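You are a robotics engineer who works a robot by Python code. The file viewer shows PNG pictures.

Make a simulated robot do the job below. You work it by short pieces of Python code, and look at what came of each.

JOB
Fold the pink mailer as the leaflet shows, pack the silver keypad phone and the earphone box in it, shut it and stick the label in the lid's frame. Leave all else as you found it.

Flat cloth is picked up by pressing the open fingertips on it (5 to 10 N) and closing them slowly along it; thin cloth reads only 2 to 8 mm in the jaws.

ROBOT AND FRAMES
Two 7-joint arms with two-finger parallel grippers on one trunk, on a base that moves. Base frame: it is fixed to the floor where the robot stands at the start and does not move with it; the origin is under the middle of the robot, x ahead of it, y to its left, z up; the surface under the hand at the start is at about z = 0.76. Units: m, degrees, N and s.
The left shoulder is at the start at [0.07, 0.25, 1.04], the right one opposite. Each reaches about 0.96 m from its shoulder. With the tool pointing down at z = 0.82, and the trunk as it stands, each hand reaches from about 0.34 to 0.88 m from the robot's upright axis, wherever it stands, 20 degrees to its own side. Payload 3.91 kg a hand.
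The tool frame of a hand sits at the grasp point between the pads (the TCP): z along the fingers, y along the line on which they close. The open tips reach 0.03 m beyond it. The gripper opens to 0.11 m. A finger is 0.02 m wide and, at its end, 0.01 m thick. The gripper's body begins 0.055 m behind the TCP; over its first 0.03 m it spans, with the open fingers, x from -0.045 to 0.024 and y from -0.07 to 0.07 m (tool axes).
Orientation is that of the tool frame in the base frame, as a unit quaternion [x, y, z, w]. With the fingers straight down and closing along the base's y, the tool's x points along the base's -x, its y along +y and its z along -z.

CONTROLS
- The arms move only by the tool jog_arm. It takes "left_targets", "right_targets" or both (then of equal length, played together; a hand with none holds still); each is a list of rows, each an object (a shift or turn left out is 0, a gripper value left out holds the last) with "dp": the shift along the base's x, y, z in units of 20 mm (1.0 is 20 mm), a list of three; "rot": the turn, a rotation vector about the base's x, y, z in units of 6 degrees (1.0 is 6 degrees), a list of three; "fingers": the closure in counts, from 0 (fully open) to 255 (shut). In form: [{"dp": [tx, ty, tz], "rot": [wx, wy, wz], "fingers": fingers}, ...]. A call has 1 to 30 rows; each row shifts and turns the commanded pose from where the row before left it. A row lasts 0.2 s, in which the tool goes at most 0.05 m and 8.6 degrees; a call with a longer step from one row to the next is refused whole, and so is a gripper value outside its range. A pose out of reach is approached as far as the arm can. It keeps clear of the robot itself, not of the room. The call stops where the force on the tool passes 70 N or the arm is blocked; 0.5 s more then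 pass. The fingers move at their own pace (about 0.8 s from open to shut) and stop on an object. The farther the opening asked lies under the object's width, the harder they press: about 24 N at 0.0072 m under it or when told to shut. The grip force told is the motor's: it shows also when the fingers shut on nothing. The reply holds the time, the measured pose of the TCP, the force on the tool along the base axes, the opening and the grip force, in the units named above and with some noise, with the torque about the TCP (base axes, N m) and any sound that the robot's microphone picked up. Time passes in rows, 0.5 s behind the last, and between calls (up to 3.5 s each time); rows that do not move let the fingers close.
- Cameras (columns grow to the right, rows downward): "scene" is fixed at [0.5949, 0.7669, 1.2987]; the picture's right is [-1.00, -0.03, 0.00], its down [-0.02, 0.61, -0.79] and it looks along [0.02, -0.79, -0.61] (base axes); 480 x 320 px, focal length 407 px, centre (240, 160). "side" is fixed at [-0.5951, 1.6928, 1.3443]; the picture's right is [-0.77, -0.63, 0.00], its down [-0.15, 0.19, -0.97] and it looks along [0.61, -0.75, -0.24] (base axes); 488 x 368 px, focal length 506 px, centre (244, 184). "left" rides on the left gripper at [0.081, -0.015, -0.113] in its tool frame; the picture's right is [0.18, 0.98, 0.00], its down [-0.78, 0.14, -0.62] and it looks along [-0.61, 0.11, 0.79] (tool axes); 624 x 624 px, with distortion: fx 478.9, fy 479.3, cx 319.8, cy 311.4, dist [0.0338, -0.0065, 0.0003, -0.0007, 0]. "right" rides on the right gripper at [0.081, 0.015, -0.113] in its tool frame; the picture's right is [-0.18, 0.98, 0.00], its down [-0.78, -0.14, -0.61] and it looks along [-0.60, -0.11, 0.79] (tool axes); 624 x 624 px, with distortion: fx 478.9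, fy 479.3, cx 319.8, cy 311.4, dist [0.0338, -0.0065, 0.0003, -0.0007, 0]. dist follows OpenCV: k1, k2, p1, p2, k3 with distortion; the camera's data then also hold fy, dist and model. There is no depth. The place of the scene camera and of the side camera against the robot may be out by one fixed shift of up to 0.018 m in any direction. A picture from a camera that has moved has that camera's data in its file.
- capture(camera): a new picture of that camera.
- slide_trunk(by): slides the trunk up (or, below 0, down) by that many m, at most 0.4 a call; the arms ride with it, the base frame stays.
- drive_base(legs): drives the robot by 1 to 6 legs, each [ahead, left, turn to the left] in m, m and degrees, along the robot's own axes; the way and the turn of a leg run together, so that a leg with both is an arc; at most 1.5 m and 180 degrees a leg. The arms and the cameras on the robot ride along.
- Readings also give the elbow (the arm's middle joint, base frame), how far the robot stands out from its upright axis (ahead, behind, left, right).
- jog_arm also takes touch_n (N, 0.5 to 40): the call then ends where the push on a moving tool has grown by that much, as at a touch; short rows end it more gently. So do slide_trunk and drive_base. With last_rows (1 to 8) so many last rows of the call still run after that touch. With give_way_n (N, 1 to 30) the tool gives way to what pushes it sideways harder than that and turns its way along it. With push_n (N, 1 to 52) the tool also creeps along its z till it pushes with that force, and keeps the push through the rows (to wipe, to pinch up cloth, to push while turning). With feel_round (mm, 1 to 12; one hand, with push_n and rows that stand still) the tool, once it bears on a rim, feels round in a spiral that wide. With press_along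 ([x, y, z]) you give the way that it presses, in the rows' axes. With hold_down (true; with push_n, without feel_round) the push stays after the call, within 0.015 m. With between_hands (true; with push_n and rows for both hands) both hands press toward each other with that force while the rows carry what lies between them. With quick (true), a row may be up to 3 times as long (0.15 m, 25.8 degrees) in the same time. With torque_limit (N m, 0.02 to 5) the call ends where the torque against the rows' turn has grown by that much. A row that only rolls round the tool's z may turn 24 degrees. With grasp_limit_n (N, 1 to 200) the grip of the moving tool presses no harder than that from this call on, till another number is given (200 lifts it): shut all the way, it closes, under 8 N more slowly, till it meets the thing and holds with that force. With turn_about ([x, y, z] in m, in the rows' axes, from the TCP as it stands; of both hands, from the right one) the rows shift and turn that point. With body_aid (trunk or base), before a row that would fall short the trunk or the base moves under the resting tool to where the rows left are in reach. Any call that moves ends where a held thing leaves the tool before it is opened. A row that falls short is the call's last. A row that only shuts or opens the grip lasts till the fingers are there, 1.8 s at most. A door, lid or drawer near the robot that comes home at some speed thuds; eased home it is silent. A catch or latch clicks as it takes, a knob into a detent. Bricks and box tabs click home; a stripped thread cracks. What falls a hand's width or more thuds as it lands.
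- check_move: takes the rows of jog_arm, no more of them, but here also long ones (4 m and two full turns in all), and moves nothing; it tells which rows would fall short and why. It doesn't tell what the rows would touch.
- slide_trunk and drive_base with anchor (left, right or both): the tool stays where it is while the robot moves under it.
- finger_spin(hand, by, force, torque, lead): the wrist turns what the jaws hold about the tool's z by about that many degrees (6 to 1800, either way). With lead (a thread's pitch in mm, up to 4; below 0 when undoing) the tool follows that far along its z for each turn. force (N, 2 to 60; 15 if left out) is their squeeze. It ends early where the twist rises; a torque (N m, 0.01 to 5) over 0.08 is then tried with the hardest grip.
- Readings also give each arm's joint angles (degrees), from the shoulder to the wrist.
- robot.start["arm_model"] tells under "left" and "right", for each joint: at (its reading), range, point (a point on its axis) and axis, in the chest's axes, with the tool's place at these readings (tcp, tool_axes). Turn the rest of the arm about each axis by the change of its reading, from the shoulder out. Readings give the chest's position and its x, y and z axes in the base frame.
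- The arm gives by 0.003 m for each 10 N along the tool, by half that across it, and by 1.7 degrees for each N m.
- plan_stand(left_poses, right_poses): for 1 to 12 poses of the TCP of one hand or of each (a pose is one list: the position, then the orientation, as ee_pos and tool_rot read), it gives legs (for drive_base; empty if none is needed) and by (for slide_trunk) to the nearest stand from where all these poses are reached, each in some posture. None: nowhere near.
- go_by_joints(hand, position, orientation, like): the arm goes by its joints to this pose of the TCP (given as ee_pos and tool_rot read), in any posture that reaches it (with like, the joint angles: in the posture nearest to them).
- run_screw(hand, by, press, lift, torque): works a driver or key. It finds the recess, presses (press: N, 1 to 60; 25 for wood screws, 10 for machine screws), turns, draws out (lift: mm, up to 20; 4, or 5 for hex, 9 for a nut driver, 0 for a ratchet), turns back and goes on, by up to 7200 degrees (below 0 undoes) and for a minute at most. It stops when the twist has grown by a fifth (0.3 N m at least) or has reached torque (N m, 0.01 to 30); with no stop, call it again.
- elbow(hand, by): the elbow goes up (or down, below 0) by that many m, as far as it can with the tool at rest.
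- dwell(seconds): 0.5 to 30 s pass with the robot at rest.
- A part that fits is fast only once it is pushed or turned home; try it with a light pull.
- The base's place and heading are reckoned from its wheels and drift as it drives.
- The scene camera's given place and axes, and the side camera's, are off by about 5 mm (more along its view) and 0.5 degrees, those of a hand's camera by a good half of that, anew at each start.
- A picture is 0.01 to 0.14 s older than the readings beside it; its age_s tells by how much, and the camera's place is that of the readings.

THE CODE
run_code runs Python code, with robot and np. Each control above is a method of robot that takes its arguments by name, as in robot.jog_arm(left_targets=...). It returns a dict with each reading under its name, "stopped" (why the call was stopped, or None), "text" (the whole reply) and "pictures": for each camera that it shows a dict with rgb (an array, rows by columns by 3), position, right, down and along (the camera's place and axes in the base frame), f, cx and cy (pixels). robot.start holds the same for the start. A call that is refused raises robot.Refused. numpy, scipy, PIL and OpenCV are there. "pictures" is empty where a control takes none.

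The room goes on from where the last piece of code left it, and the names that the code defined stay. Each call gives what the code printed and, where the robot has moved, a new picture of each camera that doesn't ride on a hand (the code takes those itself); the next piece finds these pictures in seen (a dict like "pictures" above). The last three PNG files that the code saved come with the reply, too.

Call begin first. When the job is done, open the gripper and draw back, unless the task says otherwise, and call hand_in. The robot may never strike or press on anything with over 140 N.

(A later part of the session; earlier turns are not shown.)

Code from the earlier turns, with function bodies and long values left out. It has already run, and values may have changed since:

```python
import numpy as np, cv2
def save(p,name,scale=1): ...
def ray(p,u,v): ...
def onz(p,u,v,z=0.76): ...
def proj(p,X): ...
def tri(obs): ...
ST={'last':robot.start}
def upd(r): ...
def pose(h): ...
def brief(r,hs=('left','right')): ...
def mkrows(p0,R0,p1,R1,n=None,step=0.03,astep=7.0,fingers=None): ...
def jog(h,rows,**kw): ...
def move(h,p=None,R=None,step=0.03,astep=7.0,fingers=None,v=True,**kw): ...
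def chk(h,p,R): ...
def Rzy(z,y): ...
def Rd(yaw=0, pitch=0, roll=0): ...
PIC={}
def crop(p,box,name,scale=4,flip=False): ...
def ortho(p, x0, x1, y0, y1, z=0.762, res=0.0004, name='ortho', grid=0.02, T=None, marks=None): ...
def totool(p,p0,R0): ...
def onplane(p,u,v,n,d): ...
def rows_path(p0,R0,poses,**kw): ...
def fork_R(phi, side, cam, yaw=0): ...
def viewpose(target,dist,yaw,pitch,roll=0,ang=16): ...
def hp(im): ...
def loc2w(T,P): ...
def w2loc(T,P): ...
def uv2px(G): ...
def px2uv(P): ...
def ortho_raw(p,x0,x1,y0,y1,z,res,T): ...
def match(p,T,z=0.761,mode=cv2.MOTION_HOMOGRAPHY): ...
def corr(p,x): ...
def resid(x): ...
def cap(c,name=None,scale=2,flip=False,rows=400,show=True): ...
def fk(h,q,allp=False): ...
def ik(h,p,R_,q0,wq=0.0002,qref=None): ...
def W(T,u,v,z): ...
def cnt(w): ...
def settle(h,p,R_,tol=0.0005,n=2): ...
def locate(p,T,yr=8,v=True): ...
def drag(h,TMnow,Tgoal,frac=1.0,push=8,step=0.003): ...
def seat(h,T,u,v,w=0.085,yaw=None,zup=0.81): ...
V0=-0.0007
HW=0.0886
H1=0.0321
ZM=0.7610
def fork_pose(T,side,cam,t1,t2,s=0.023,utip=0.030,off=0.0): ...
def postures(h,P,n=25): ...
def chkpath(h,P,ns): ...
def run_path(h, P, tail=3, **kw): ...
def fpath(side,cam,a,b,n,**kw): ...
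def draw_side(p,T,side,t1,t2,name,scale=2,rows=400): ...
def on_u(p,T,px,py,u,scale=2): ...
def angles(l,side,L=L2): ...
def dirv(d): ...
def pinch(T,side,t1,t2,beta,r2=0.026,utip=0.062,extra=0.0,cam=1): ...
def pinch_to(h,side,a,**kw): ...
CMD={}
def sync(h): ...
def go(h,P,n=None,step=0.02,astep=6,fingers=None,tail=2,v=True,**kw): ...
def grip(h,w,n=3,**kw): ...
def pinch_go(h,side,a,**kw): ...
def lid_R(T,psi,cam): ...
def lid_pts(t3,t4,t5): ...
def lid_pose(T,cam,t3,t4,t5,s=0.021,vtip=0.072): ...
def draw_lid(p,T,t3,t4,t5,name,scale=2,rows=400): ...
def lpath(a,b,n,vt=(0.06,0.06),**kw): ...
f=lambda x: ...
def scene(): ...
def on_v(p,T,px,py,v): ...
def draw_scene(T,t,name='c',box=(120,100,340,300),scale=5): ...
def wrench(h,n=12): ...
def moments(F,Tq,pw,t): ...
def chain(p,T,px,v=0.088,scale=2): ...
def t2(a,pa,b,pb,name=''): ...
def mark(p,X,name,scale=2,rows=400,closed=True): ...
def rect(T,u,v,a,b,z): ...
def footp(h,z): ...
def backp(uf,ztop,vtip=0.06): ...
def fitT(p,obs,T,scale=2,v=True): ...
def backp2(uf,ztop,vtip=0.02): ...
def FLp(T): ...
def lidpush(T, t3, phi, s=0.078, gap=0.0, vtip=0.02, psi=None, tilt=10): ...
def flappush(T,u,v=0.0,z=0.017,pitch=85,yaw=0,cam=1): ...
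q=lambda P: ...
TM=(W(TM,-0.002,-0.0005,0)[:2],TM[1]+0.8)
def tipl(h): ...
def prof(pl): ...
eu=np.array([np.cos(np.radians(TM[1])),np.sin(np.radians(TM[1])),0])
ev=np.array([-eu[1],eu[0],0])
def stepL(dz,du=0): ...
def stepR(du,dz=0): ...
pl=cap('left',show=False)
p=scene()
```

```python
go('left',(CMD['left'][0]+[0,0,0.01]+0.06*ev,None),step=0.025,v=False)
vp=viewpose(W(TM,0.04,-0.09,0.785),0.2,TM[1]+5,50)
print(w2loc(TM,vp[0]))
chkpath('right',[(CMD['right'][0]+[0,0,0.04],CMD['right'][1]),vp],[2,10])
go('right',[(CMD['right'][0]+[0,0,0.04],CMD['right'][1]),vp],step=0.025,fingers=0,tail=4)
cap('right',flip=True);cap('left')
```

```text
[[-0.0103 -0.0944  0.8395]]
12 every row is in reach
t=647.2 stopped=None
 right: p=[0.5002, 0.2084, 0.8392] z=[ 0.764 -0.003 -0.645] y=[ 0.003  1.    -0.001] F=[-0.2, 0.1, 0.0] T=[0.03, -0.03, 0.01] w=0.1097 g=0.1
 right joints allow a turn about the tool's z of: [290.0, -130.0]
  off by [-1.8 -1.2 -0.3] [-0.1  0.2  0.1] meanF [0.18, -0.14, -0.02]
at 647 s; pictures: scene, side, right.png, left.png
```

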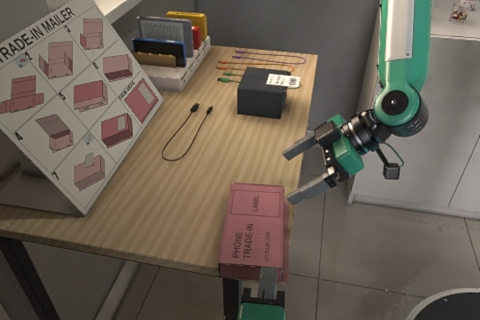

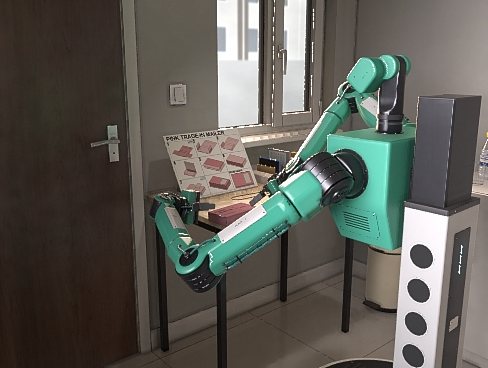

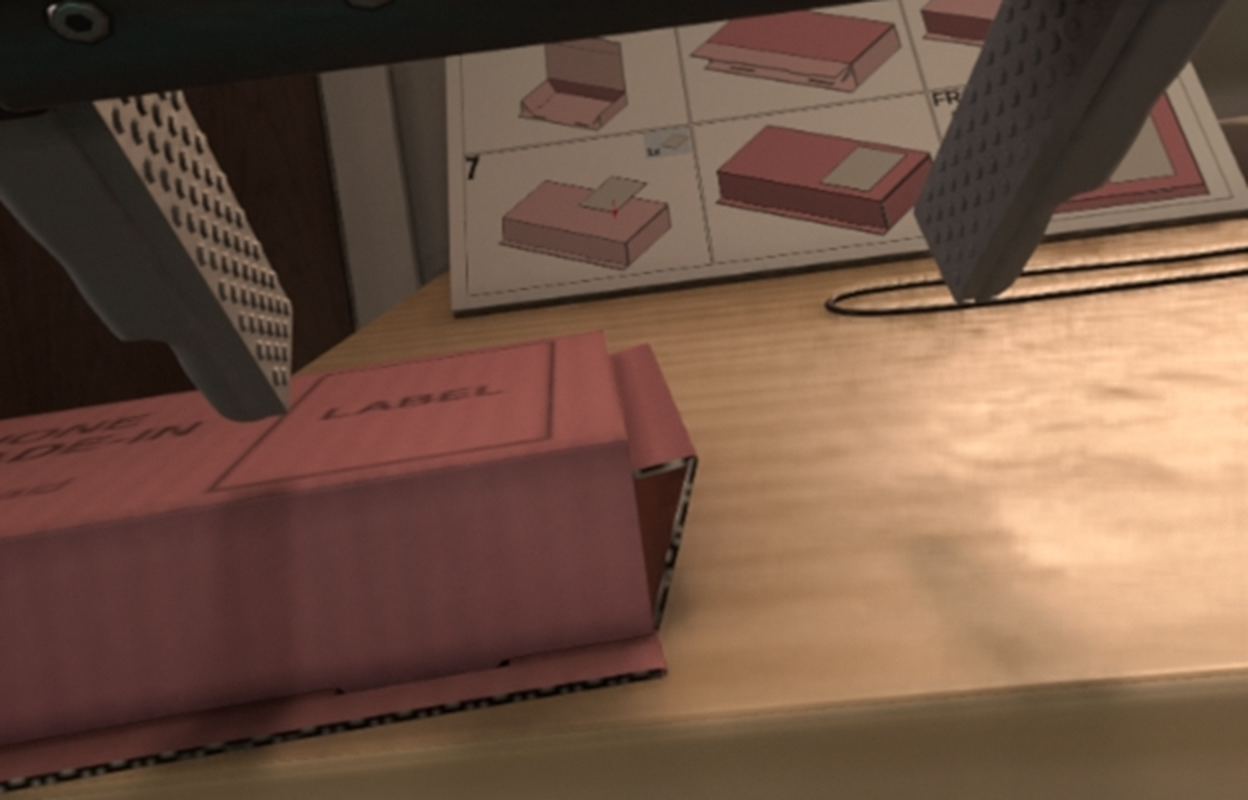

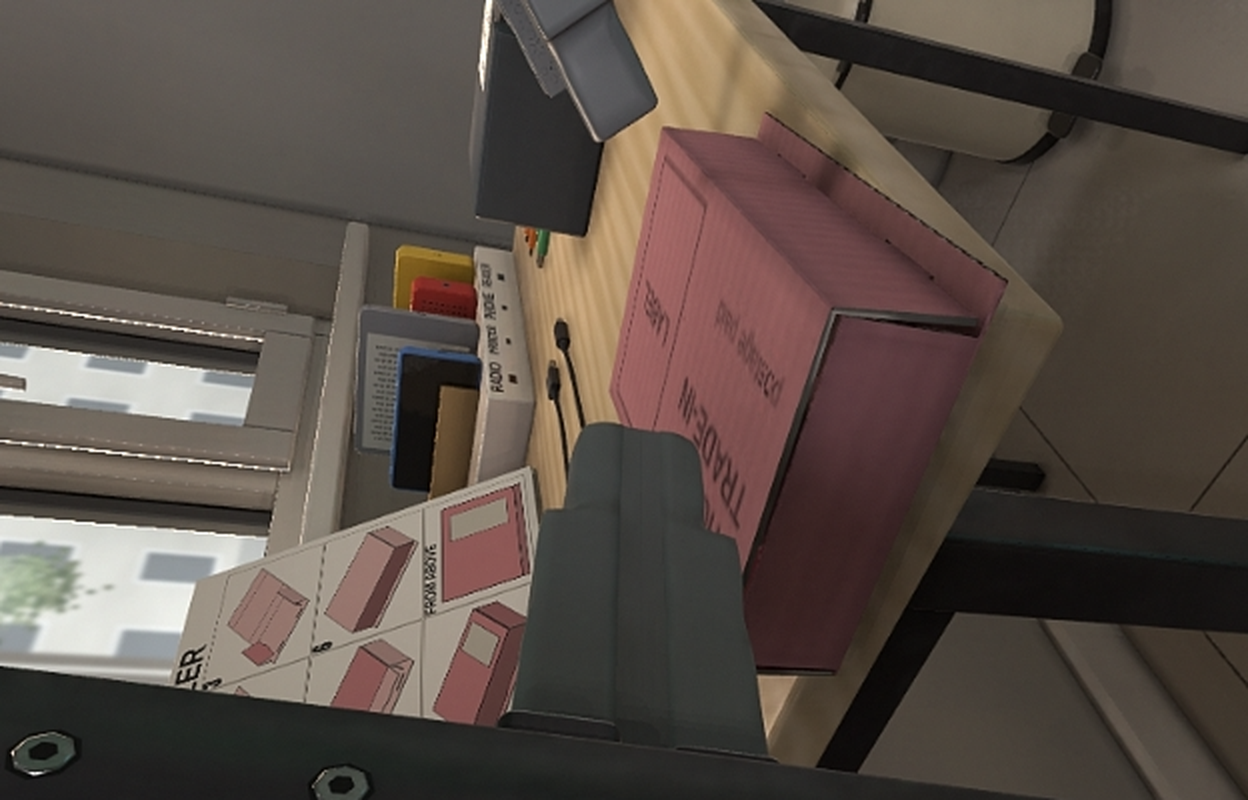

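```python
fl=lambda x,y:(1247-x,799-y)
pl=PIC['left'];pr_=PIC['right']
for a,b,n in [((766,113),fl(664,670),'FR'),((665,128),fl(626,441),'ridgeR'),((610,388),fl(603,333),'rearR')]:
    X=t2('left',a,'right',b,n);print('   ',w2loc(TM,X)-[0,0,ZM])
Tn=fitT(pl,[((0,V0-HW,ZM),(766,113)),((0,V0+HW,ZM),(1006,280)),((0.1065,V0+HW,ZM),(838,673))],TM)
print(w2loc(Tn,onz(pr_,*(np.array(fl(664,670))/2-.25),ZM)))
for n,px,u in [('apex',(696,458),0.0115),('base',(658,625),0.0115),('flap',(636,472),0.0125),('apexrear',(650,345),0.104),('ridge',(626,441),0.010)]:
    print(n,on_u(pr_,Tn,*fl(*px),u))
```

```text
FR [0.5161 0.2119 0.7614] TT [ 0.0104 -0.1726  0.7614] [array([ 0.5, -0.2]), array([-0.1,  1.2])]
    [[ 0.0035 -0.0909  0.0004]]
ridgeR [0.5272 0.2119 0.7962] TT [ 0.0214 -0.1706  0.7962] [array([ 0.1, -0. ]), array([-0. ,  0.1])]
    [[ 0.0146 -0.0898  0.0352]]
rearR [0.623  0.2044 0.7959] TT [ 0.117  -0.1606  0.7959] [array([ 0.9, -0. ]), array([-0. ,  1.3])]
    [[ 0.1107 -0.0885  0.0349]]
fit [ 0.5223  0.3015 -3.8531] [ 1.1  0.4 -0.  -0.5 -1.   0.4] moved [ 0.0015 -0.0011] 1.4227276667603714
[[-0.0002 -0.0898  0.761 ]]
apex [ 0.0115 -0.101   0.03  ]
base [ 0.0115 -0.0903  0.0014]
flap [ 0.0125 -0.0901  0.0288]
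apexrear [ 0.104  -0.1023  0.0296]
ridge [ 0.01   -0.089   0.0354]
at 647 s; pictures: none, as the robot has not moved
```

```python
TM=Tn
eu=np.array([np.cos(np.radians(TM[1])),np.sin(np.radians(TM[1])),0]);ev=np.array([-eu[1],eu[0],0])
RV=Rd(TM[1]+90)
def vtip(lat,z,u=0.058): return (W(TM,u,V0-HW-lat,ZM+z+0.03),RV)
chkpath('right',[(W(TM,0.0,-0.11,0.88),Rd(TM[1]+30,25)),vtip(0.0135,0.07),vtip(0.0135,0.03),vtip(0.033,0.002)],[5,10,2,3])
OBS=(W(TM,-0.085,-0.075,0.755),fork_R(90,1,1,TM[1]-5))
chkpath('left',[(W(TM,-0.08,0.2,0.83),fork_R(90,1,1,TM[1])),(W(TM,-0.085,0.05,0.78),OBS[1]),OBS],[16,5,5])
```

```text
20 right hand would fall short: row 10, 11, 12, 13, 14, 15, 20 (row 10: joint 7 at its end (1 is at the shoulder); short by 0.005 m and 5.0 degrees; another posture of the arm reaches the last pose; with body_aid the robot looks for a place from which the rows are in reach)
26 every row is in reach
at 647 s; pictures: scene, side
```

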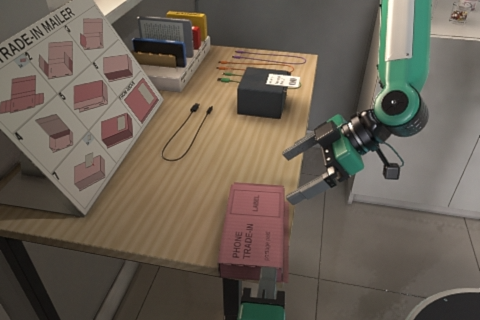

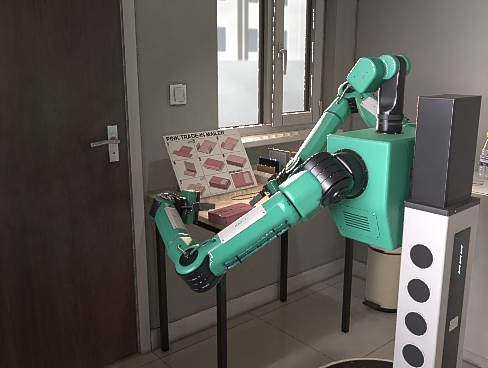

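```python
RV=Rd(TM[1])
chkpath('right',[(W(TM,0.03,-0.1,0.87),Rd(TM[1],10)),vtip(0.0125,0.06),vtip(0.0125,0.03),vtip(0.033,0.002)],[7,3,2,3])
go('right',[(W(TM,0.03,-0.1,0.87),Rd(TM[1],10)),vtip(0.0125,0.06)],step=0.02,fingers=255,tail=3)
go('left',[(W(TM,-0.08,0.2,0.83),fork_R(90,1,1,TM[1])),(W(TM,-0.085,0.05,0.78),OBS[1]),OBS],step=0.03,astep=7,fingers=0,tail=3)
go('right',vtip(0.0125,0.040),step=0.01,tail=4)
pl=cap('left',show=False);draw_side(pl,TM,-1,68,118,'left');cap('right')
```

```text
15 every row is in reach
t=650.2 stopped=None
 right: p=[0.5739, 0.1956, 0.8497] z=[-0.008 -0.004 -1.   ] y=[ 0.066  0.998 -0.004] F=[1.0, -0.4, 0.1] T=[0.0, 0.0, 0.0] w=0.067 g=0.4
 right joints allow a turn about the tool's z of: [310.0, -40.0]
  off by [ 0.6 -0.4 -1.3] [-0.2  0.5  0.1] meanF [0.08, 0.01, -0.2]
t=658.2 stopped=None
 left: p=[0.4325, 0.23, 0.7564] z=[ 0.988 -0.152  0.003] y=[-0.152 -0.988 -0.   ] F=[-0.8, -0.2, -0.5] T=[-0.02, -0.03, -0.03] w=0.1096 g=0.1
 left joints allow a turn about the tool's z of: [110.0, 0.0]
  off by [ 0.1 -2.4  1.4] [-0.  -0.2  0.1] meanF [-0.18, 0.07, -0.3]
t=659.5 stopped=None
 right: p=[0.5717, 0.1942, 0.8284] z=[-0.008  0.002 -1.   ] y=[0.064 0.998 0.002] F=[0.6, -0.8, 1.3] T=[0.03, -0.03, 0.01] w=0.0 g=6.6
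 right joints allow a turn about the tool's z of: [310.0, -40.0]
  off by [-1.6 -1.8 -2.6] [0.1 0.5 0.2] meanF [-0.19, 0.05, 0.15]
at 660 s; pictures: scene, side, left.png, right.png
```

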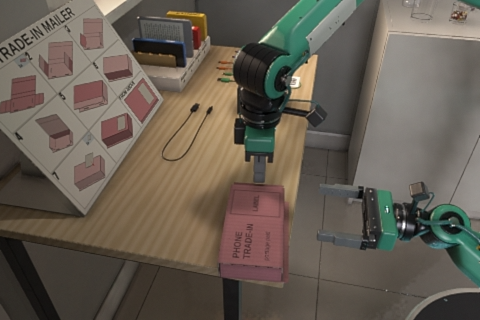

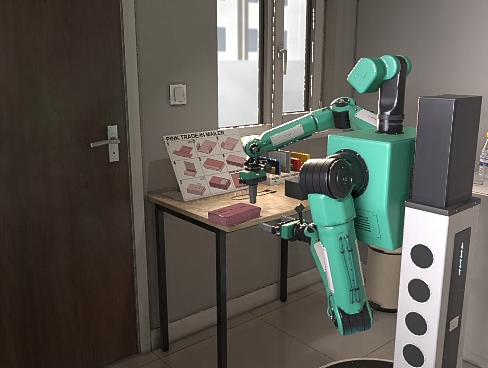

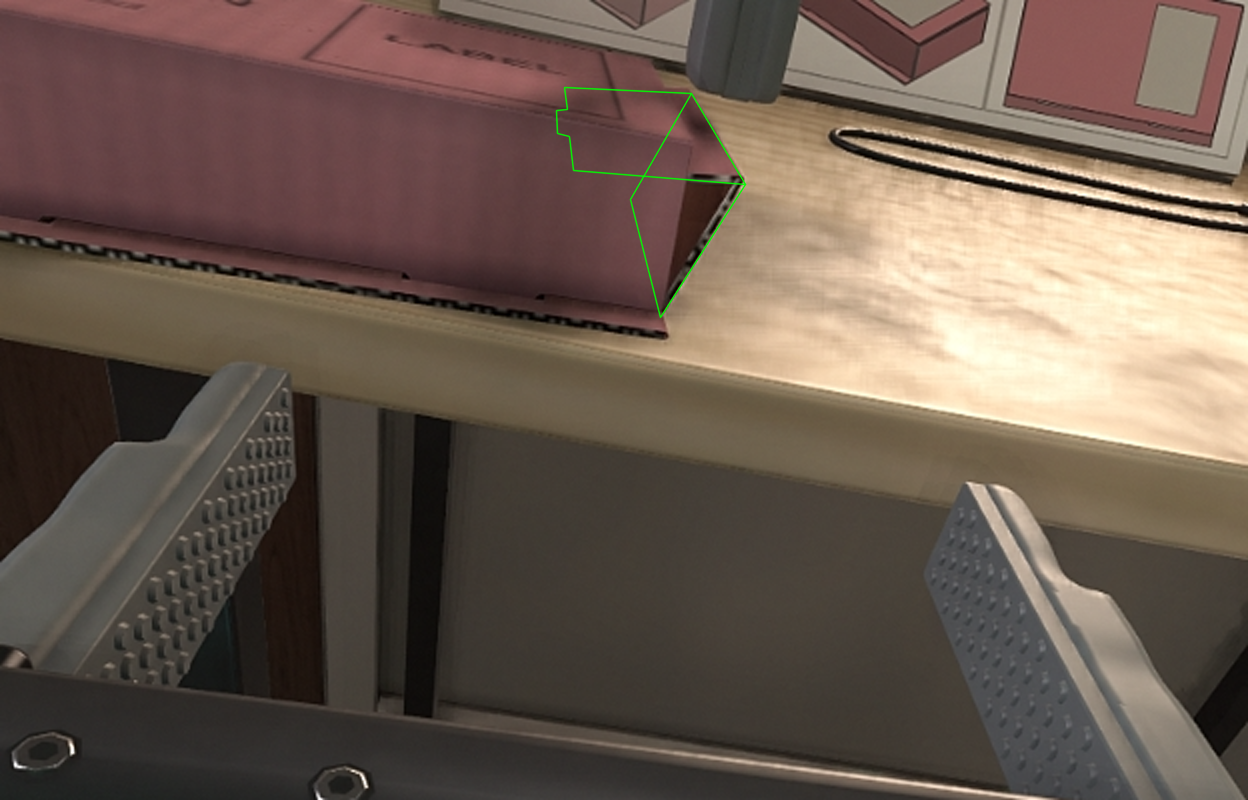

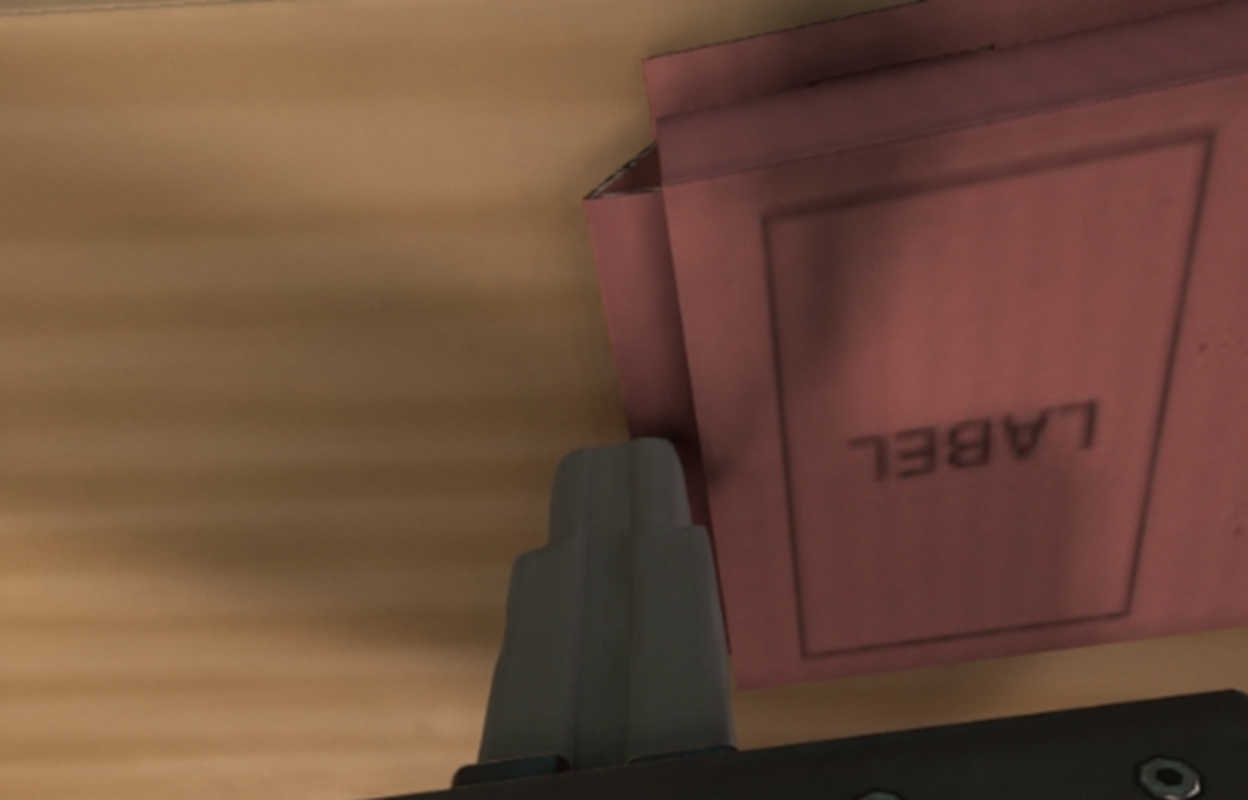

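```python
go('right',vtip(0.0105,0.039),n=2,tail=3,v=False);print(tipl('right'))
r=jog('right',[{'dp':[0,0,-0.05]}]*12,touch_n=2);brief(r,['right']);print(tipl('right'))
def arcrows(ta,tb,n):
    rows=[];th=np.radians(np.linspace(ta,tb,n+1))
    for a,b in zip(th[:-1],th[1:]):
        d=-ev*H1*(np.cos(b)-np.cos(a))+np.array([0,0,H1*(np.sin(b)-np.sin(a))]);rows.append({'dp':list(d/0.02)})
    return rows
r=jog('right',[{}]*4+arcrows(68,44,14)+[{}]*2,push_n=3);brief(r,['right']);print(tipl('right'),r.get('right_mean force'))
pl=cap('left',show=False);draw_side(pl,TM,-1,44,136,'left');cap('right')
```

```text
[ 0.0574 -0.1009  0.0369]
t=663.0 stopped=stopped in row 9 (right hand): the force on the tool changed by as much as was asked; the commanded pose now lies on the row's line, as far along as the tool got
 right: p=[0.5738, 0.1983, 0.8227] z=[-0.008  0.    -1.   ] y=[ 0.064  0.998 -0.   ] F=[0.1, 0.0, 0.6] T=[0.0, -0.01, 0.01] w=0.0 g=6.4
 right joints allow a turn about the tool's z of: [310.0, -40.0] | stopped in row 9 (right hand): the force on the tool changed by as much as was asked; the commanded pose now lies on the row's line, as far along as the tool got
[ 0.0581 -0.0995  0.0317]
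t=667.2 stopped=None
 right: p=[0.5739, 0.1856, 0.8151] z=[-0.008  0.    -1.   ] y=[ 0.064  0.998 -0.   ] F=[1.3, -1.4, 1.4] T=[-0.03, -0.03, 0.0] w=0.0 g=7.0
 right joints allow a turn about the tool's z of: [310.0, -40.0]
[ 0.059  -0.1122  0.0241] [0.43, -0.51, 2.04]
at 667 s; pictures: scene, side, left.png, right.png
```

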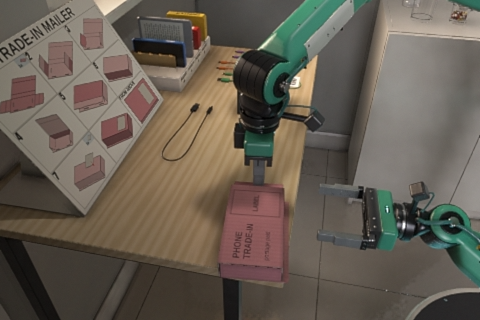

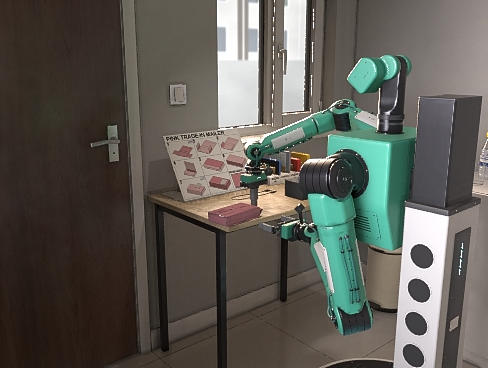

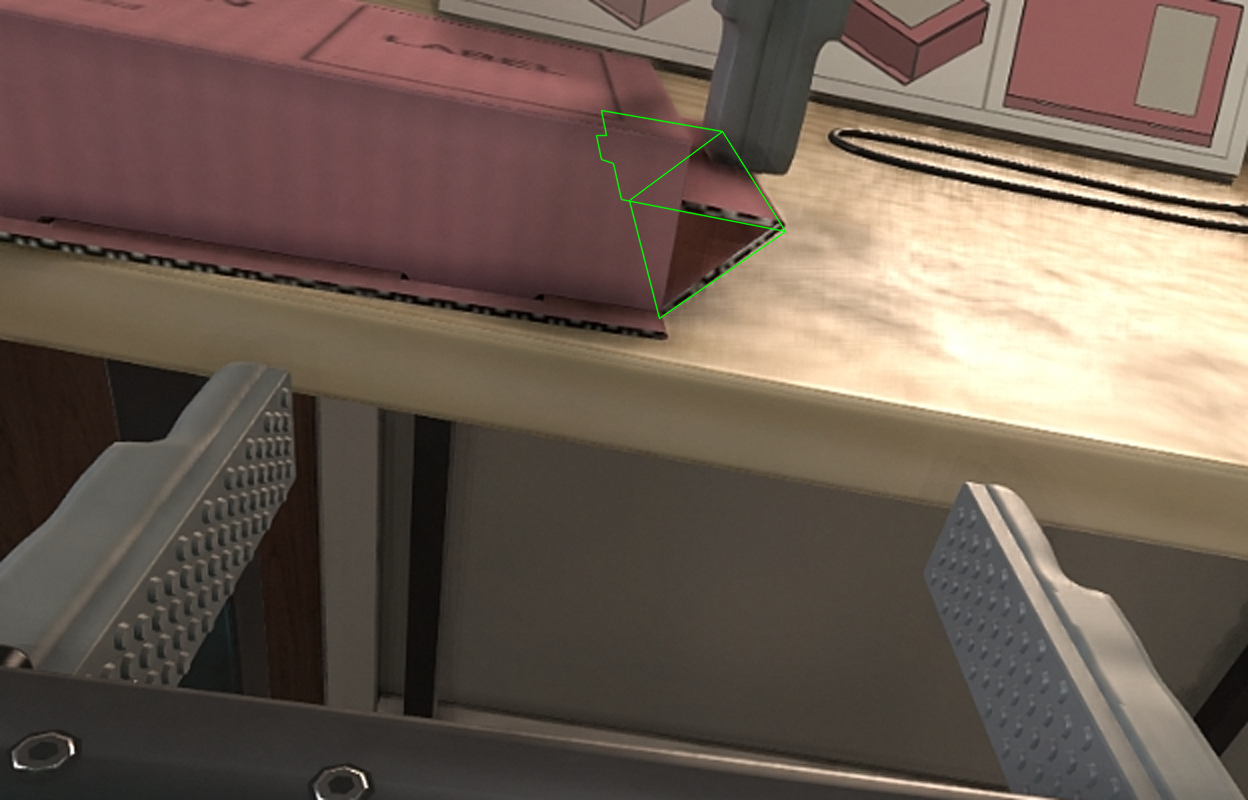

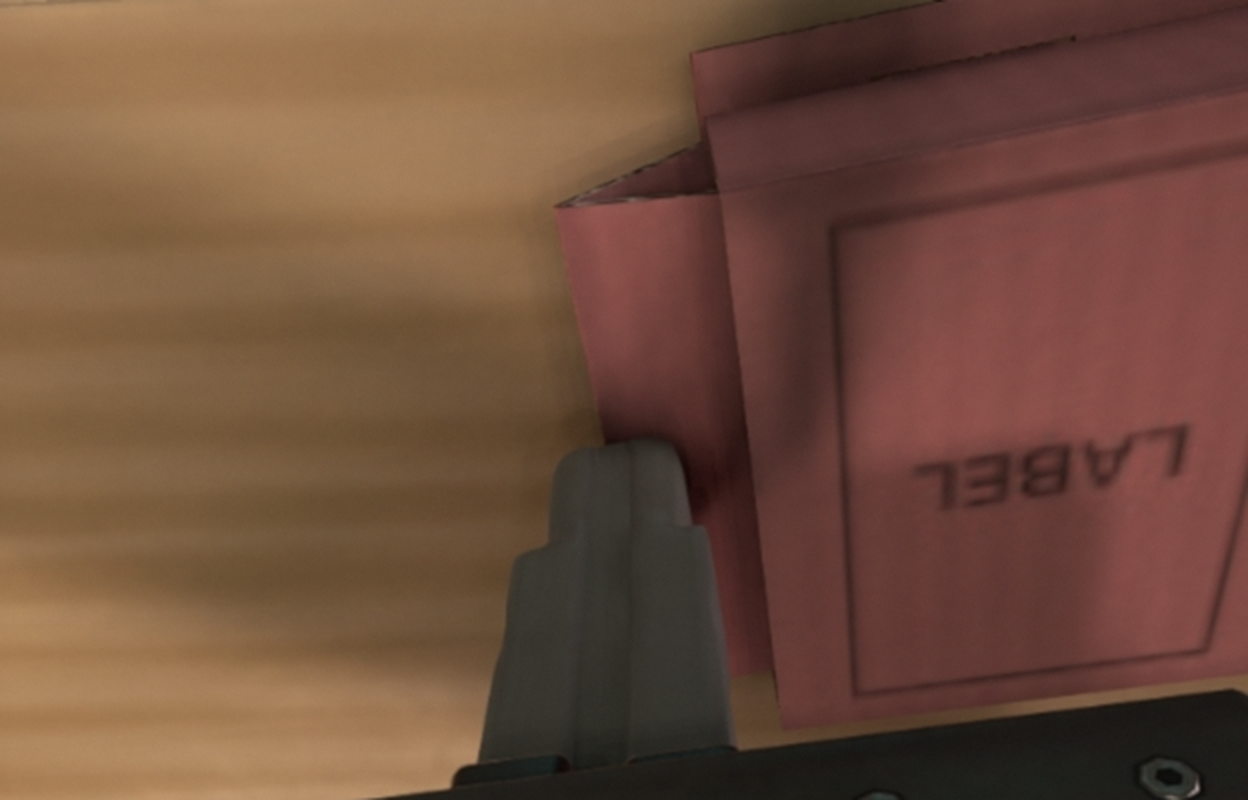

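```python
r=jog('right',[{}]*2+arcrows(44,20,12)+[{}]*2,push_n=3.5);print(tipl('right'),r.get('right_mean force'),r['stopped'])
pl=cap('left',show=False);draw_side(pl,TM,-1,20,160,'a')
r=jog('right',[{}]*2+arcrows(20,4,8)+[{}]*8,push_n=6);print(tipl('right'),r.get('right_mean force'),r['stopped']);brief(r,['right'])
pl=cap('left',show=False);draw_side(pl,TM,-1,3,175,'left');crop(pl,(300,60,460,200),'c',7)
```

```text
[ 0.0593 -0.1184  0.0106] [0.14, -0.77, 1.11] None
[ 0.0583 -0.1175  0.0016] [0.06, 2.34, 6.57] None
t=674.5 stopped=None
 right: p=[0.5727, 0.1802, 0.7926] z=[-0.006  0.006 -1.   ] y=[0.064 0.998 0.006] F=[0.3, 1.7, 6.4] T=[0.15, -0.05, 0.05] w=0.0 g=6.9
 right joints allow a turn about the tool's z of: [310.0, -40.0]
at 675 s; pictures: scene, side, a.png, left.png, c.png
```

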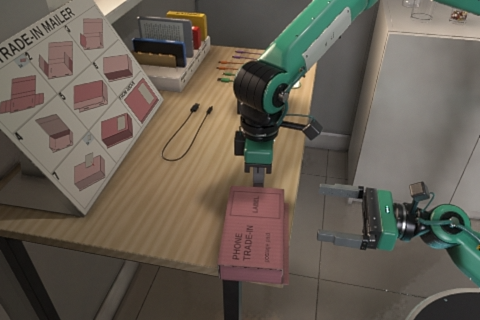

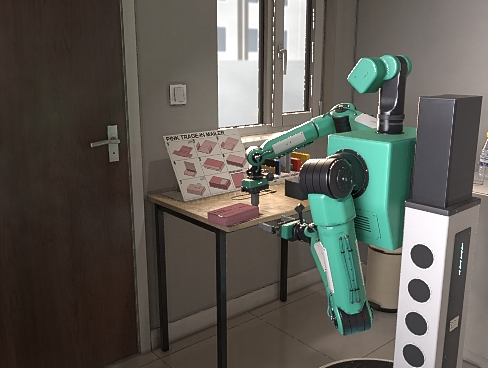

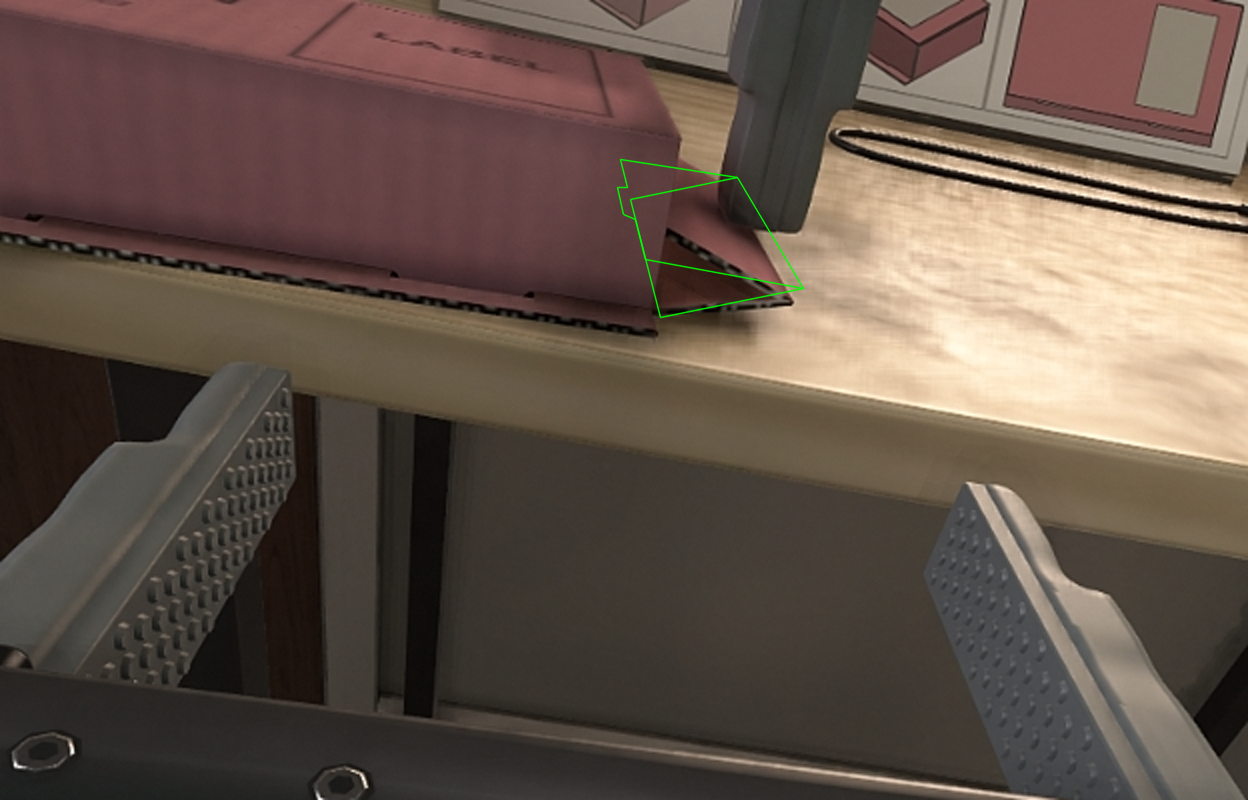

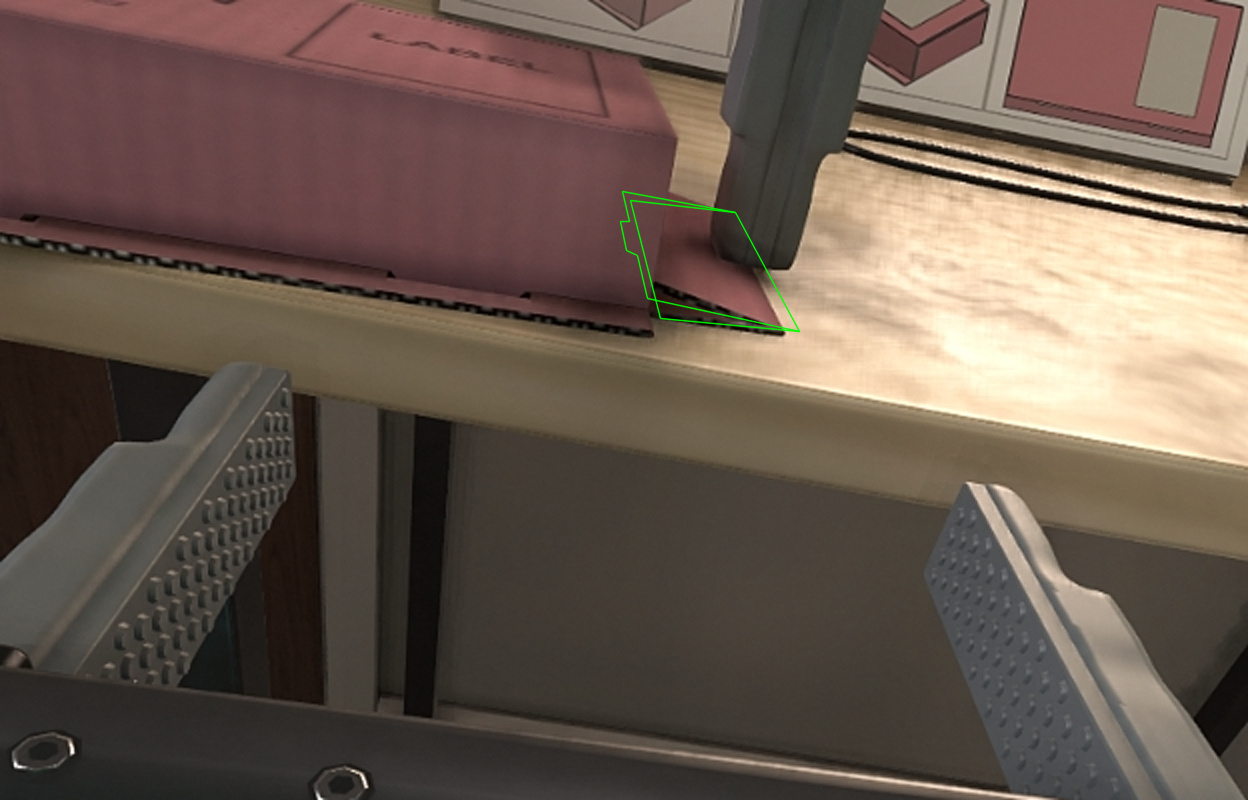

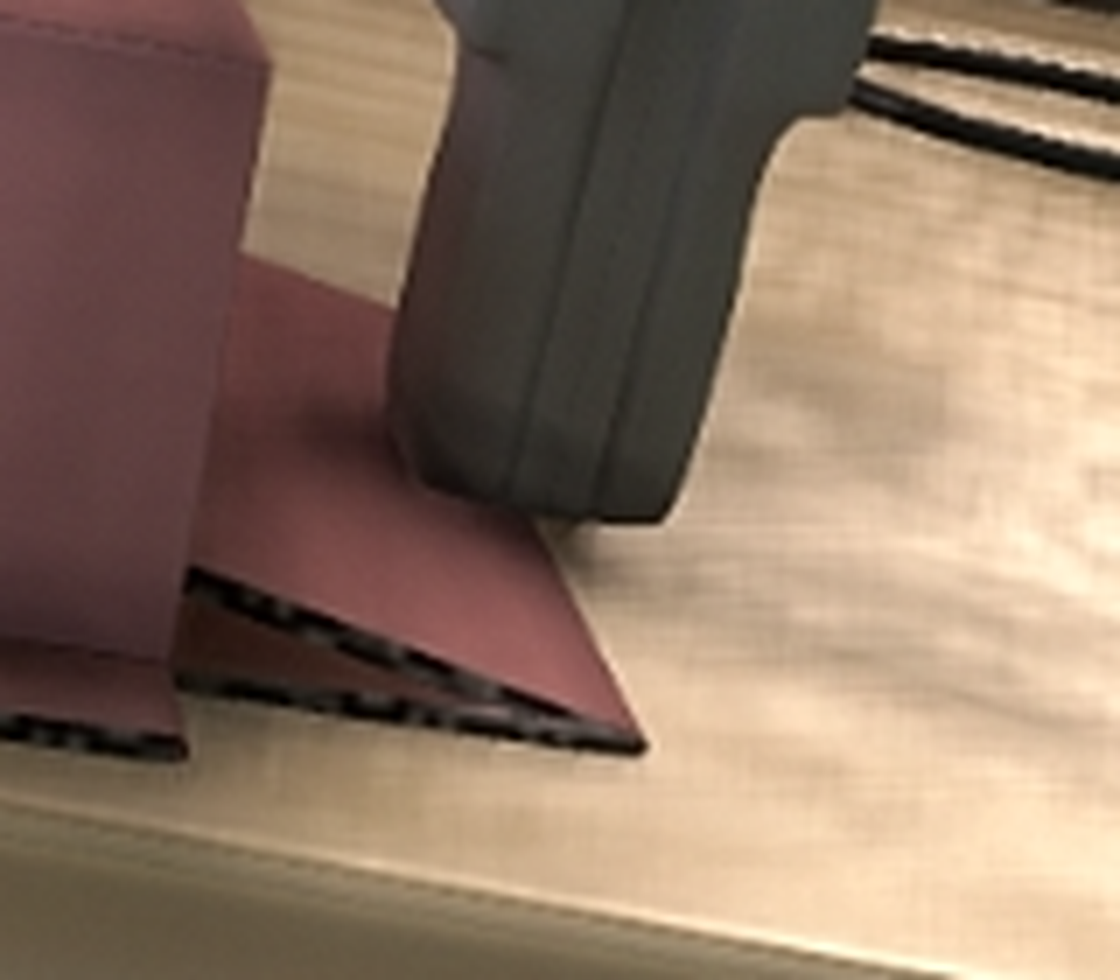

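```python
sync('right');p0=CMD['right'][0]
go('right',(p0+[0,0,0.012],RV),n=4,tail=1,v=False)
go('right',(p0+[0,0,0.042],RV),n=4,tail=4,v=False);print(tipl('right'))
pl=cap('left');crop(pl,(300,60,460,200),'c',7);cap('right')
```

```text
[ 0.0592 -0.1194  0.0404]
at 678 s; pictures: scene, side, left.png, c.png, right.png
```

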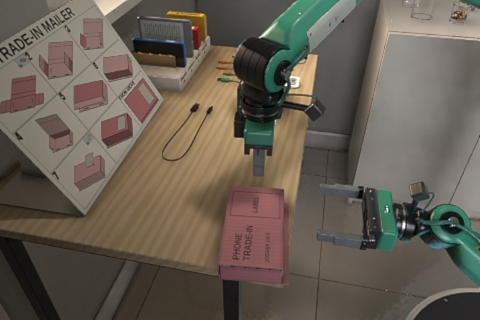

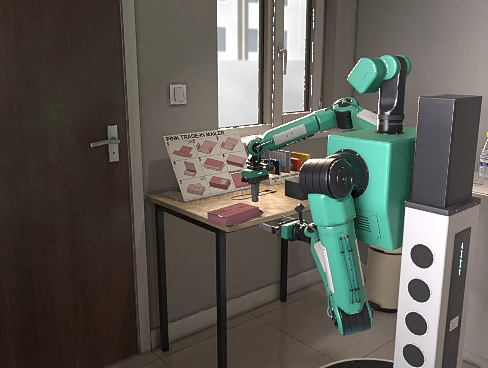

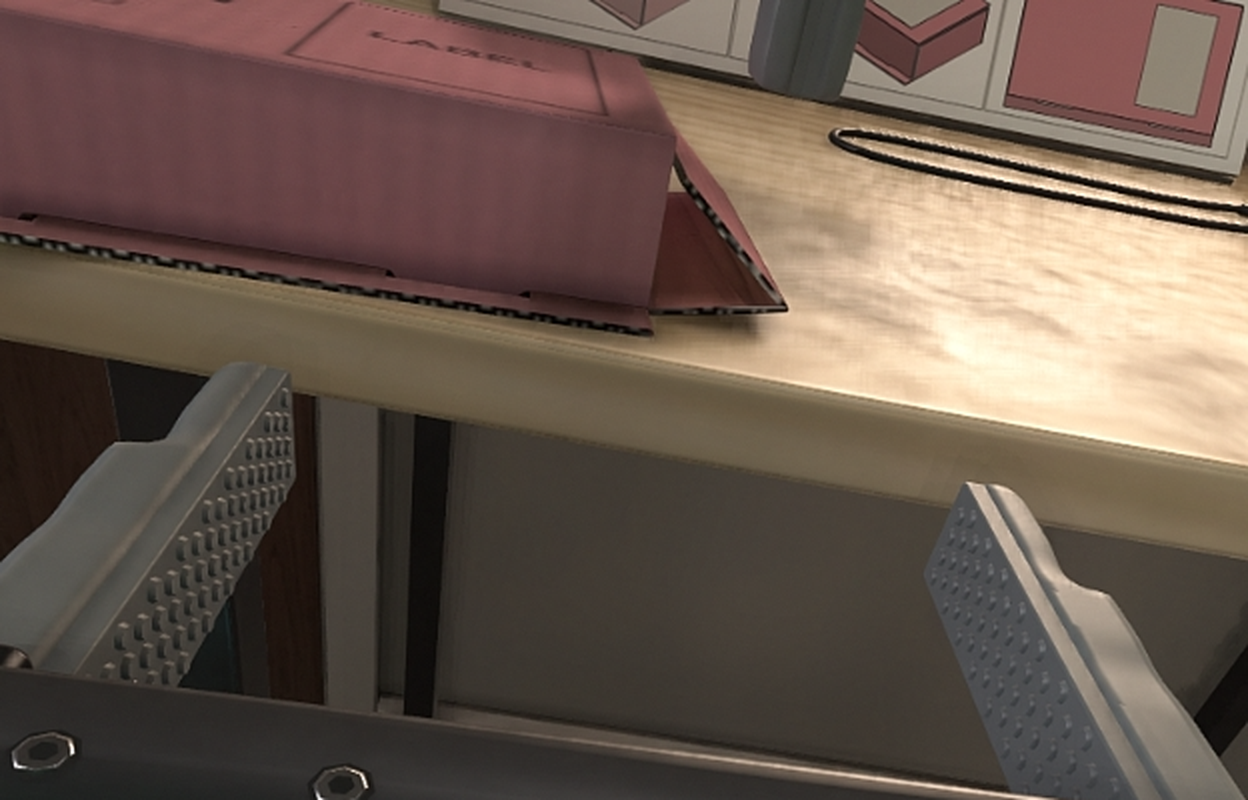

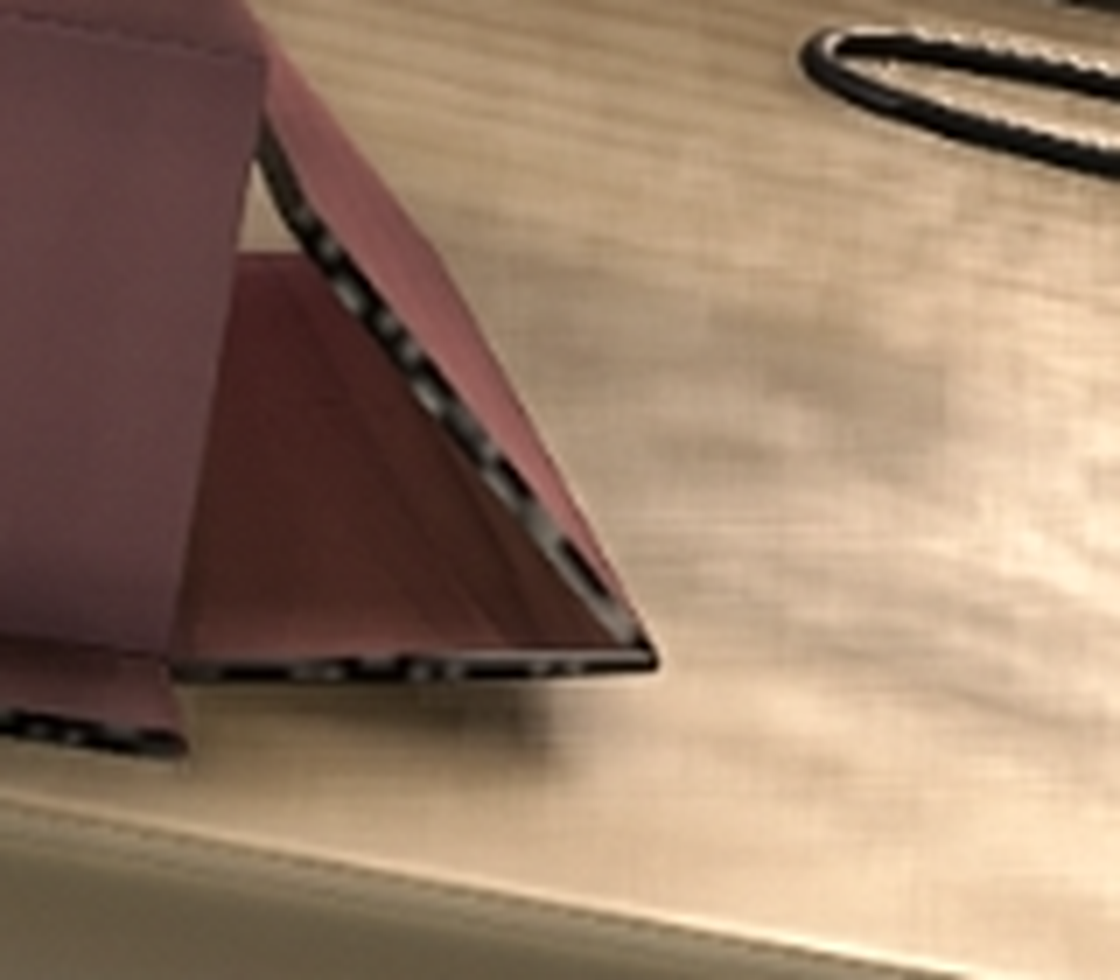

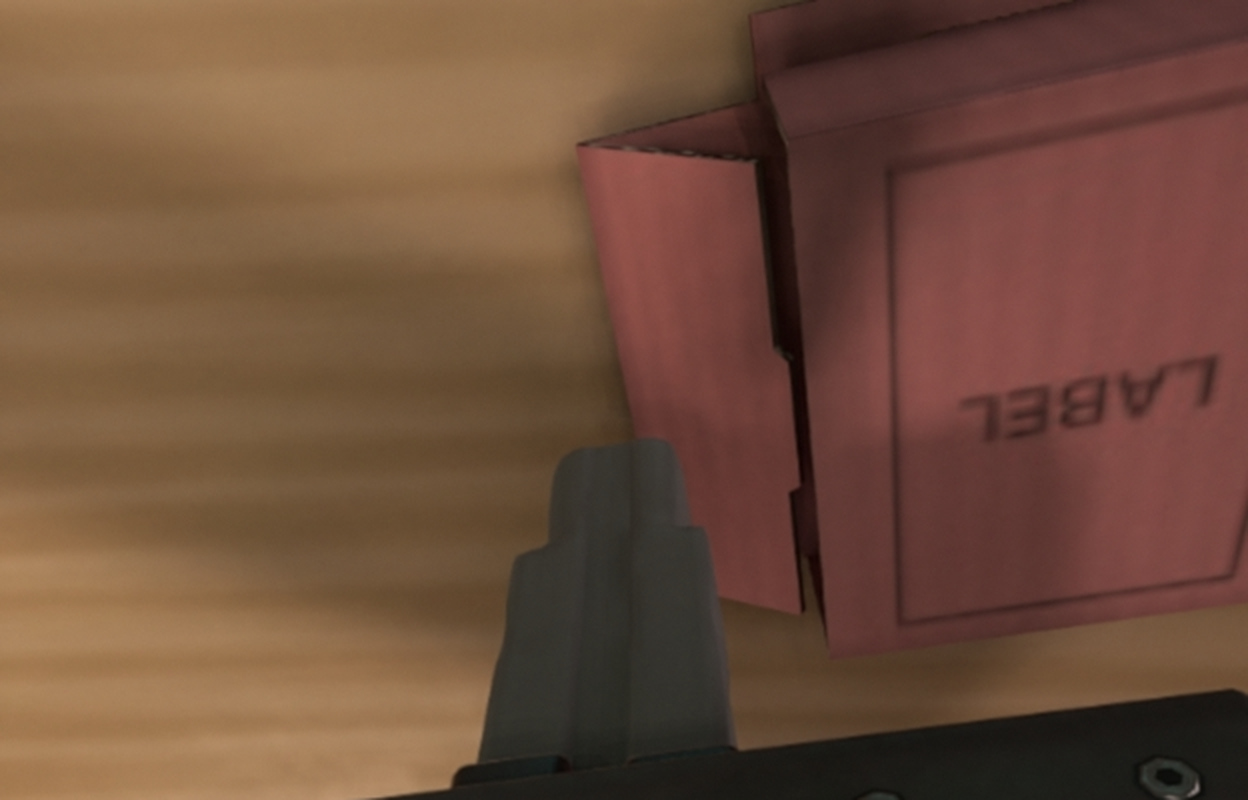

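```python
pl=PIC['left'];pr_=PIC['right']
Tn=fitT(pl,[((0,V0-HW,ZM),(652,331)),((0.010,V0-HW,ZM+0.035),(675,137)),((0.107,V0-HW,ZM+0.035),(640,58))],TM)
Tn2=fitT(pr_,[((0,V0-HW,ZM),(750,14)),((0.010,V0-HW,ZM+0.035),(787,139)),((0.107,V0-HW,ZM+0.035),(832,657))],TM)
TM=(W(TM,0,0.0033,0)[:2],TM[1])
l=on_u(pl,TM,680,178,0.0147);print(l,angles(l,-1),on_u(pl,TM,786,308,0.0115))
go('right',vtip(0.023,0.034),n=3,tail=3,v=False);print(tipl('right'))
go('right',[vtip(0.0205,0.022),vtip(0.021,0.012),vtip(0.0215,0.008)],n=4,tail=3,v=False);print(tipl('right'),ST['last']['right_mean force'])
r=jog('right',[{}]*14,push_n=4);print(tipl('right'),r.get('right_mean force'),r['stopped'])
pl=cap('left',show=False);crop(pl,(300,60,460,200),'c',7)
```

```text
fit [ 0.5266  0.3042 -4.0046] [-1.2 -1.2  1.1  1.9 -0.2 -0.1] moved [0.0042 0.003 ] -0.1514883491989254
fit [ 0.5229  0.3051 -3.4244] [ 1.9  3.1 -1.6 -2.1 -0.1 -1.6] moved [0.0004 0.0036] 0.4286609468503224
[ 0.0147 -0.0917  0.0281] [ 13.8 130.8] [ 0.0115 -0.1203  0.0062]
[ 0.059  -0.1132  0.032 ]
[ 0.0574 -0.111   0.0067] [-0.4, -0.19, 0.62]
[ 0.0577 -0.1117  0.0046] [-0.18, 0.16, 3.5] None
at 686 s; pictures: scene, side, c.png
```

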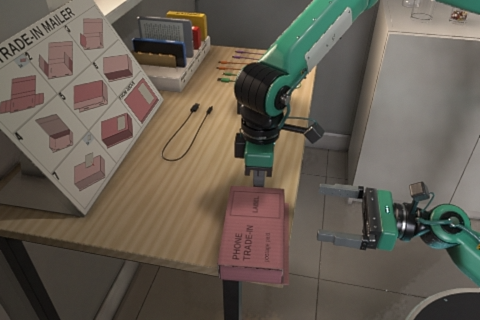

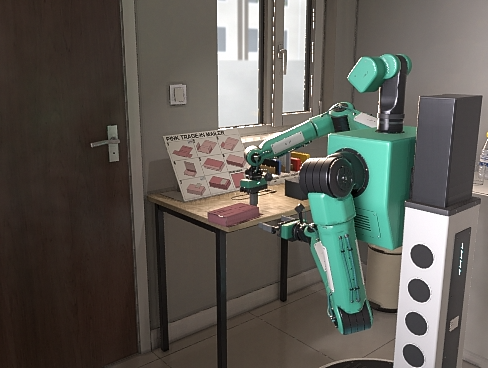

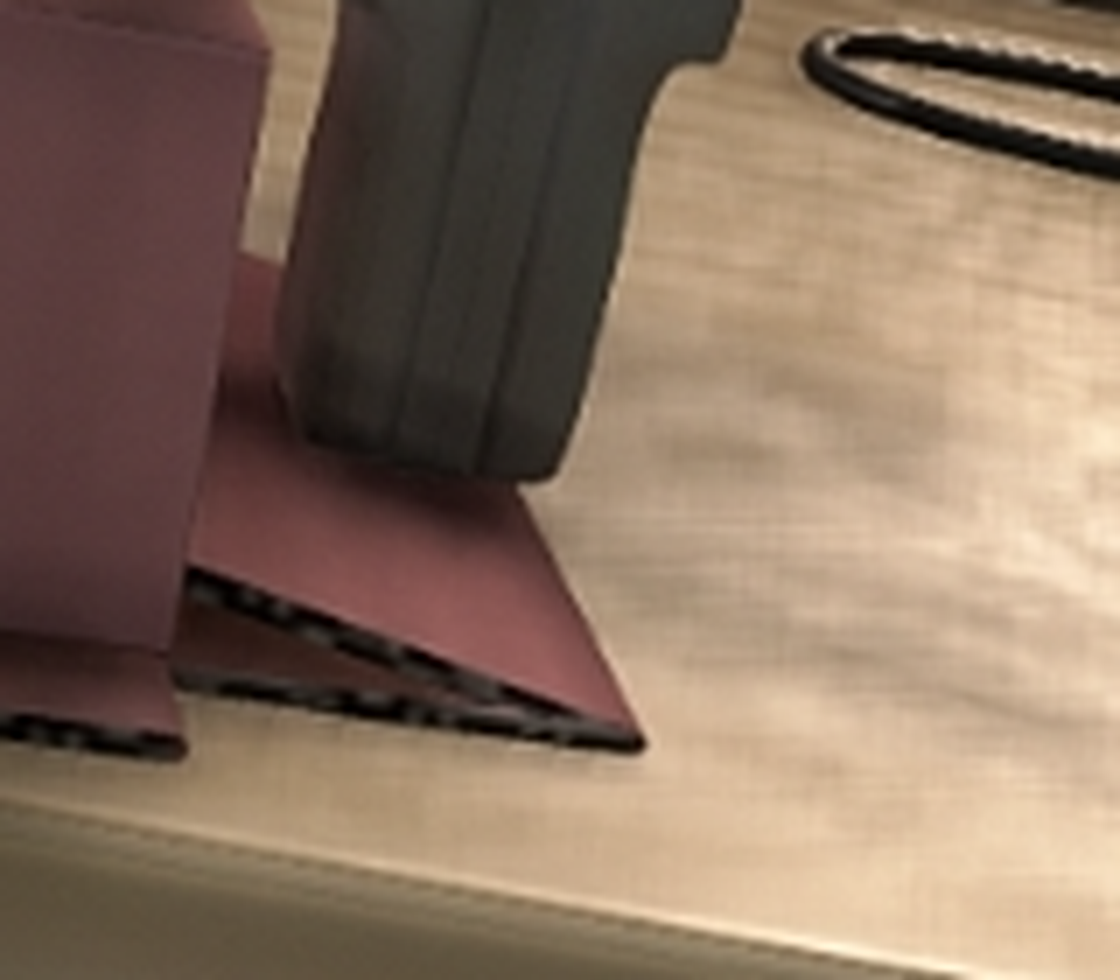

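```python
r=upd(robot.dwell(seconds=30));print(r.get('right_mean force'))
sync('right')
go('right',[vtip(0.021,0.012),vtip(0.022,0.025),vtip(0.024,0.042)],n=2,tail=4,v=False)
pl=cap('left',show=False);crop(pl,(300,60,460,200),'c',7)
```

```text
[-0.1, 0.37, 4.13]
at 718 s; pictures: scene, side, c.png
```

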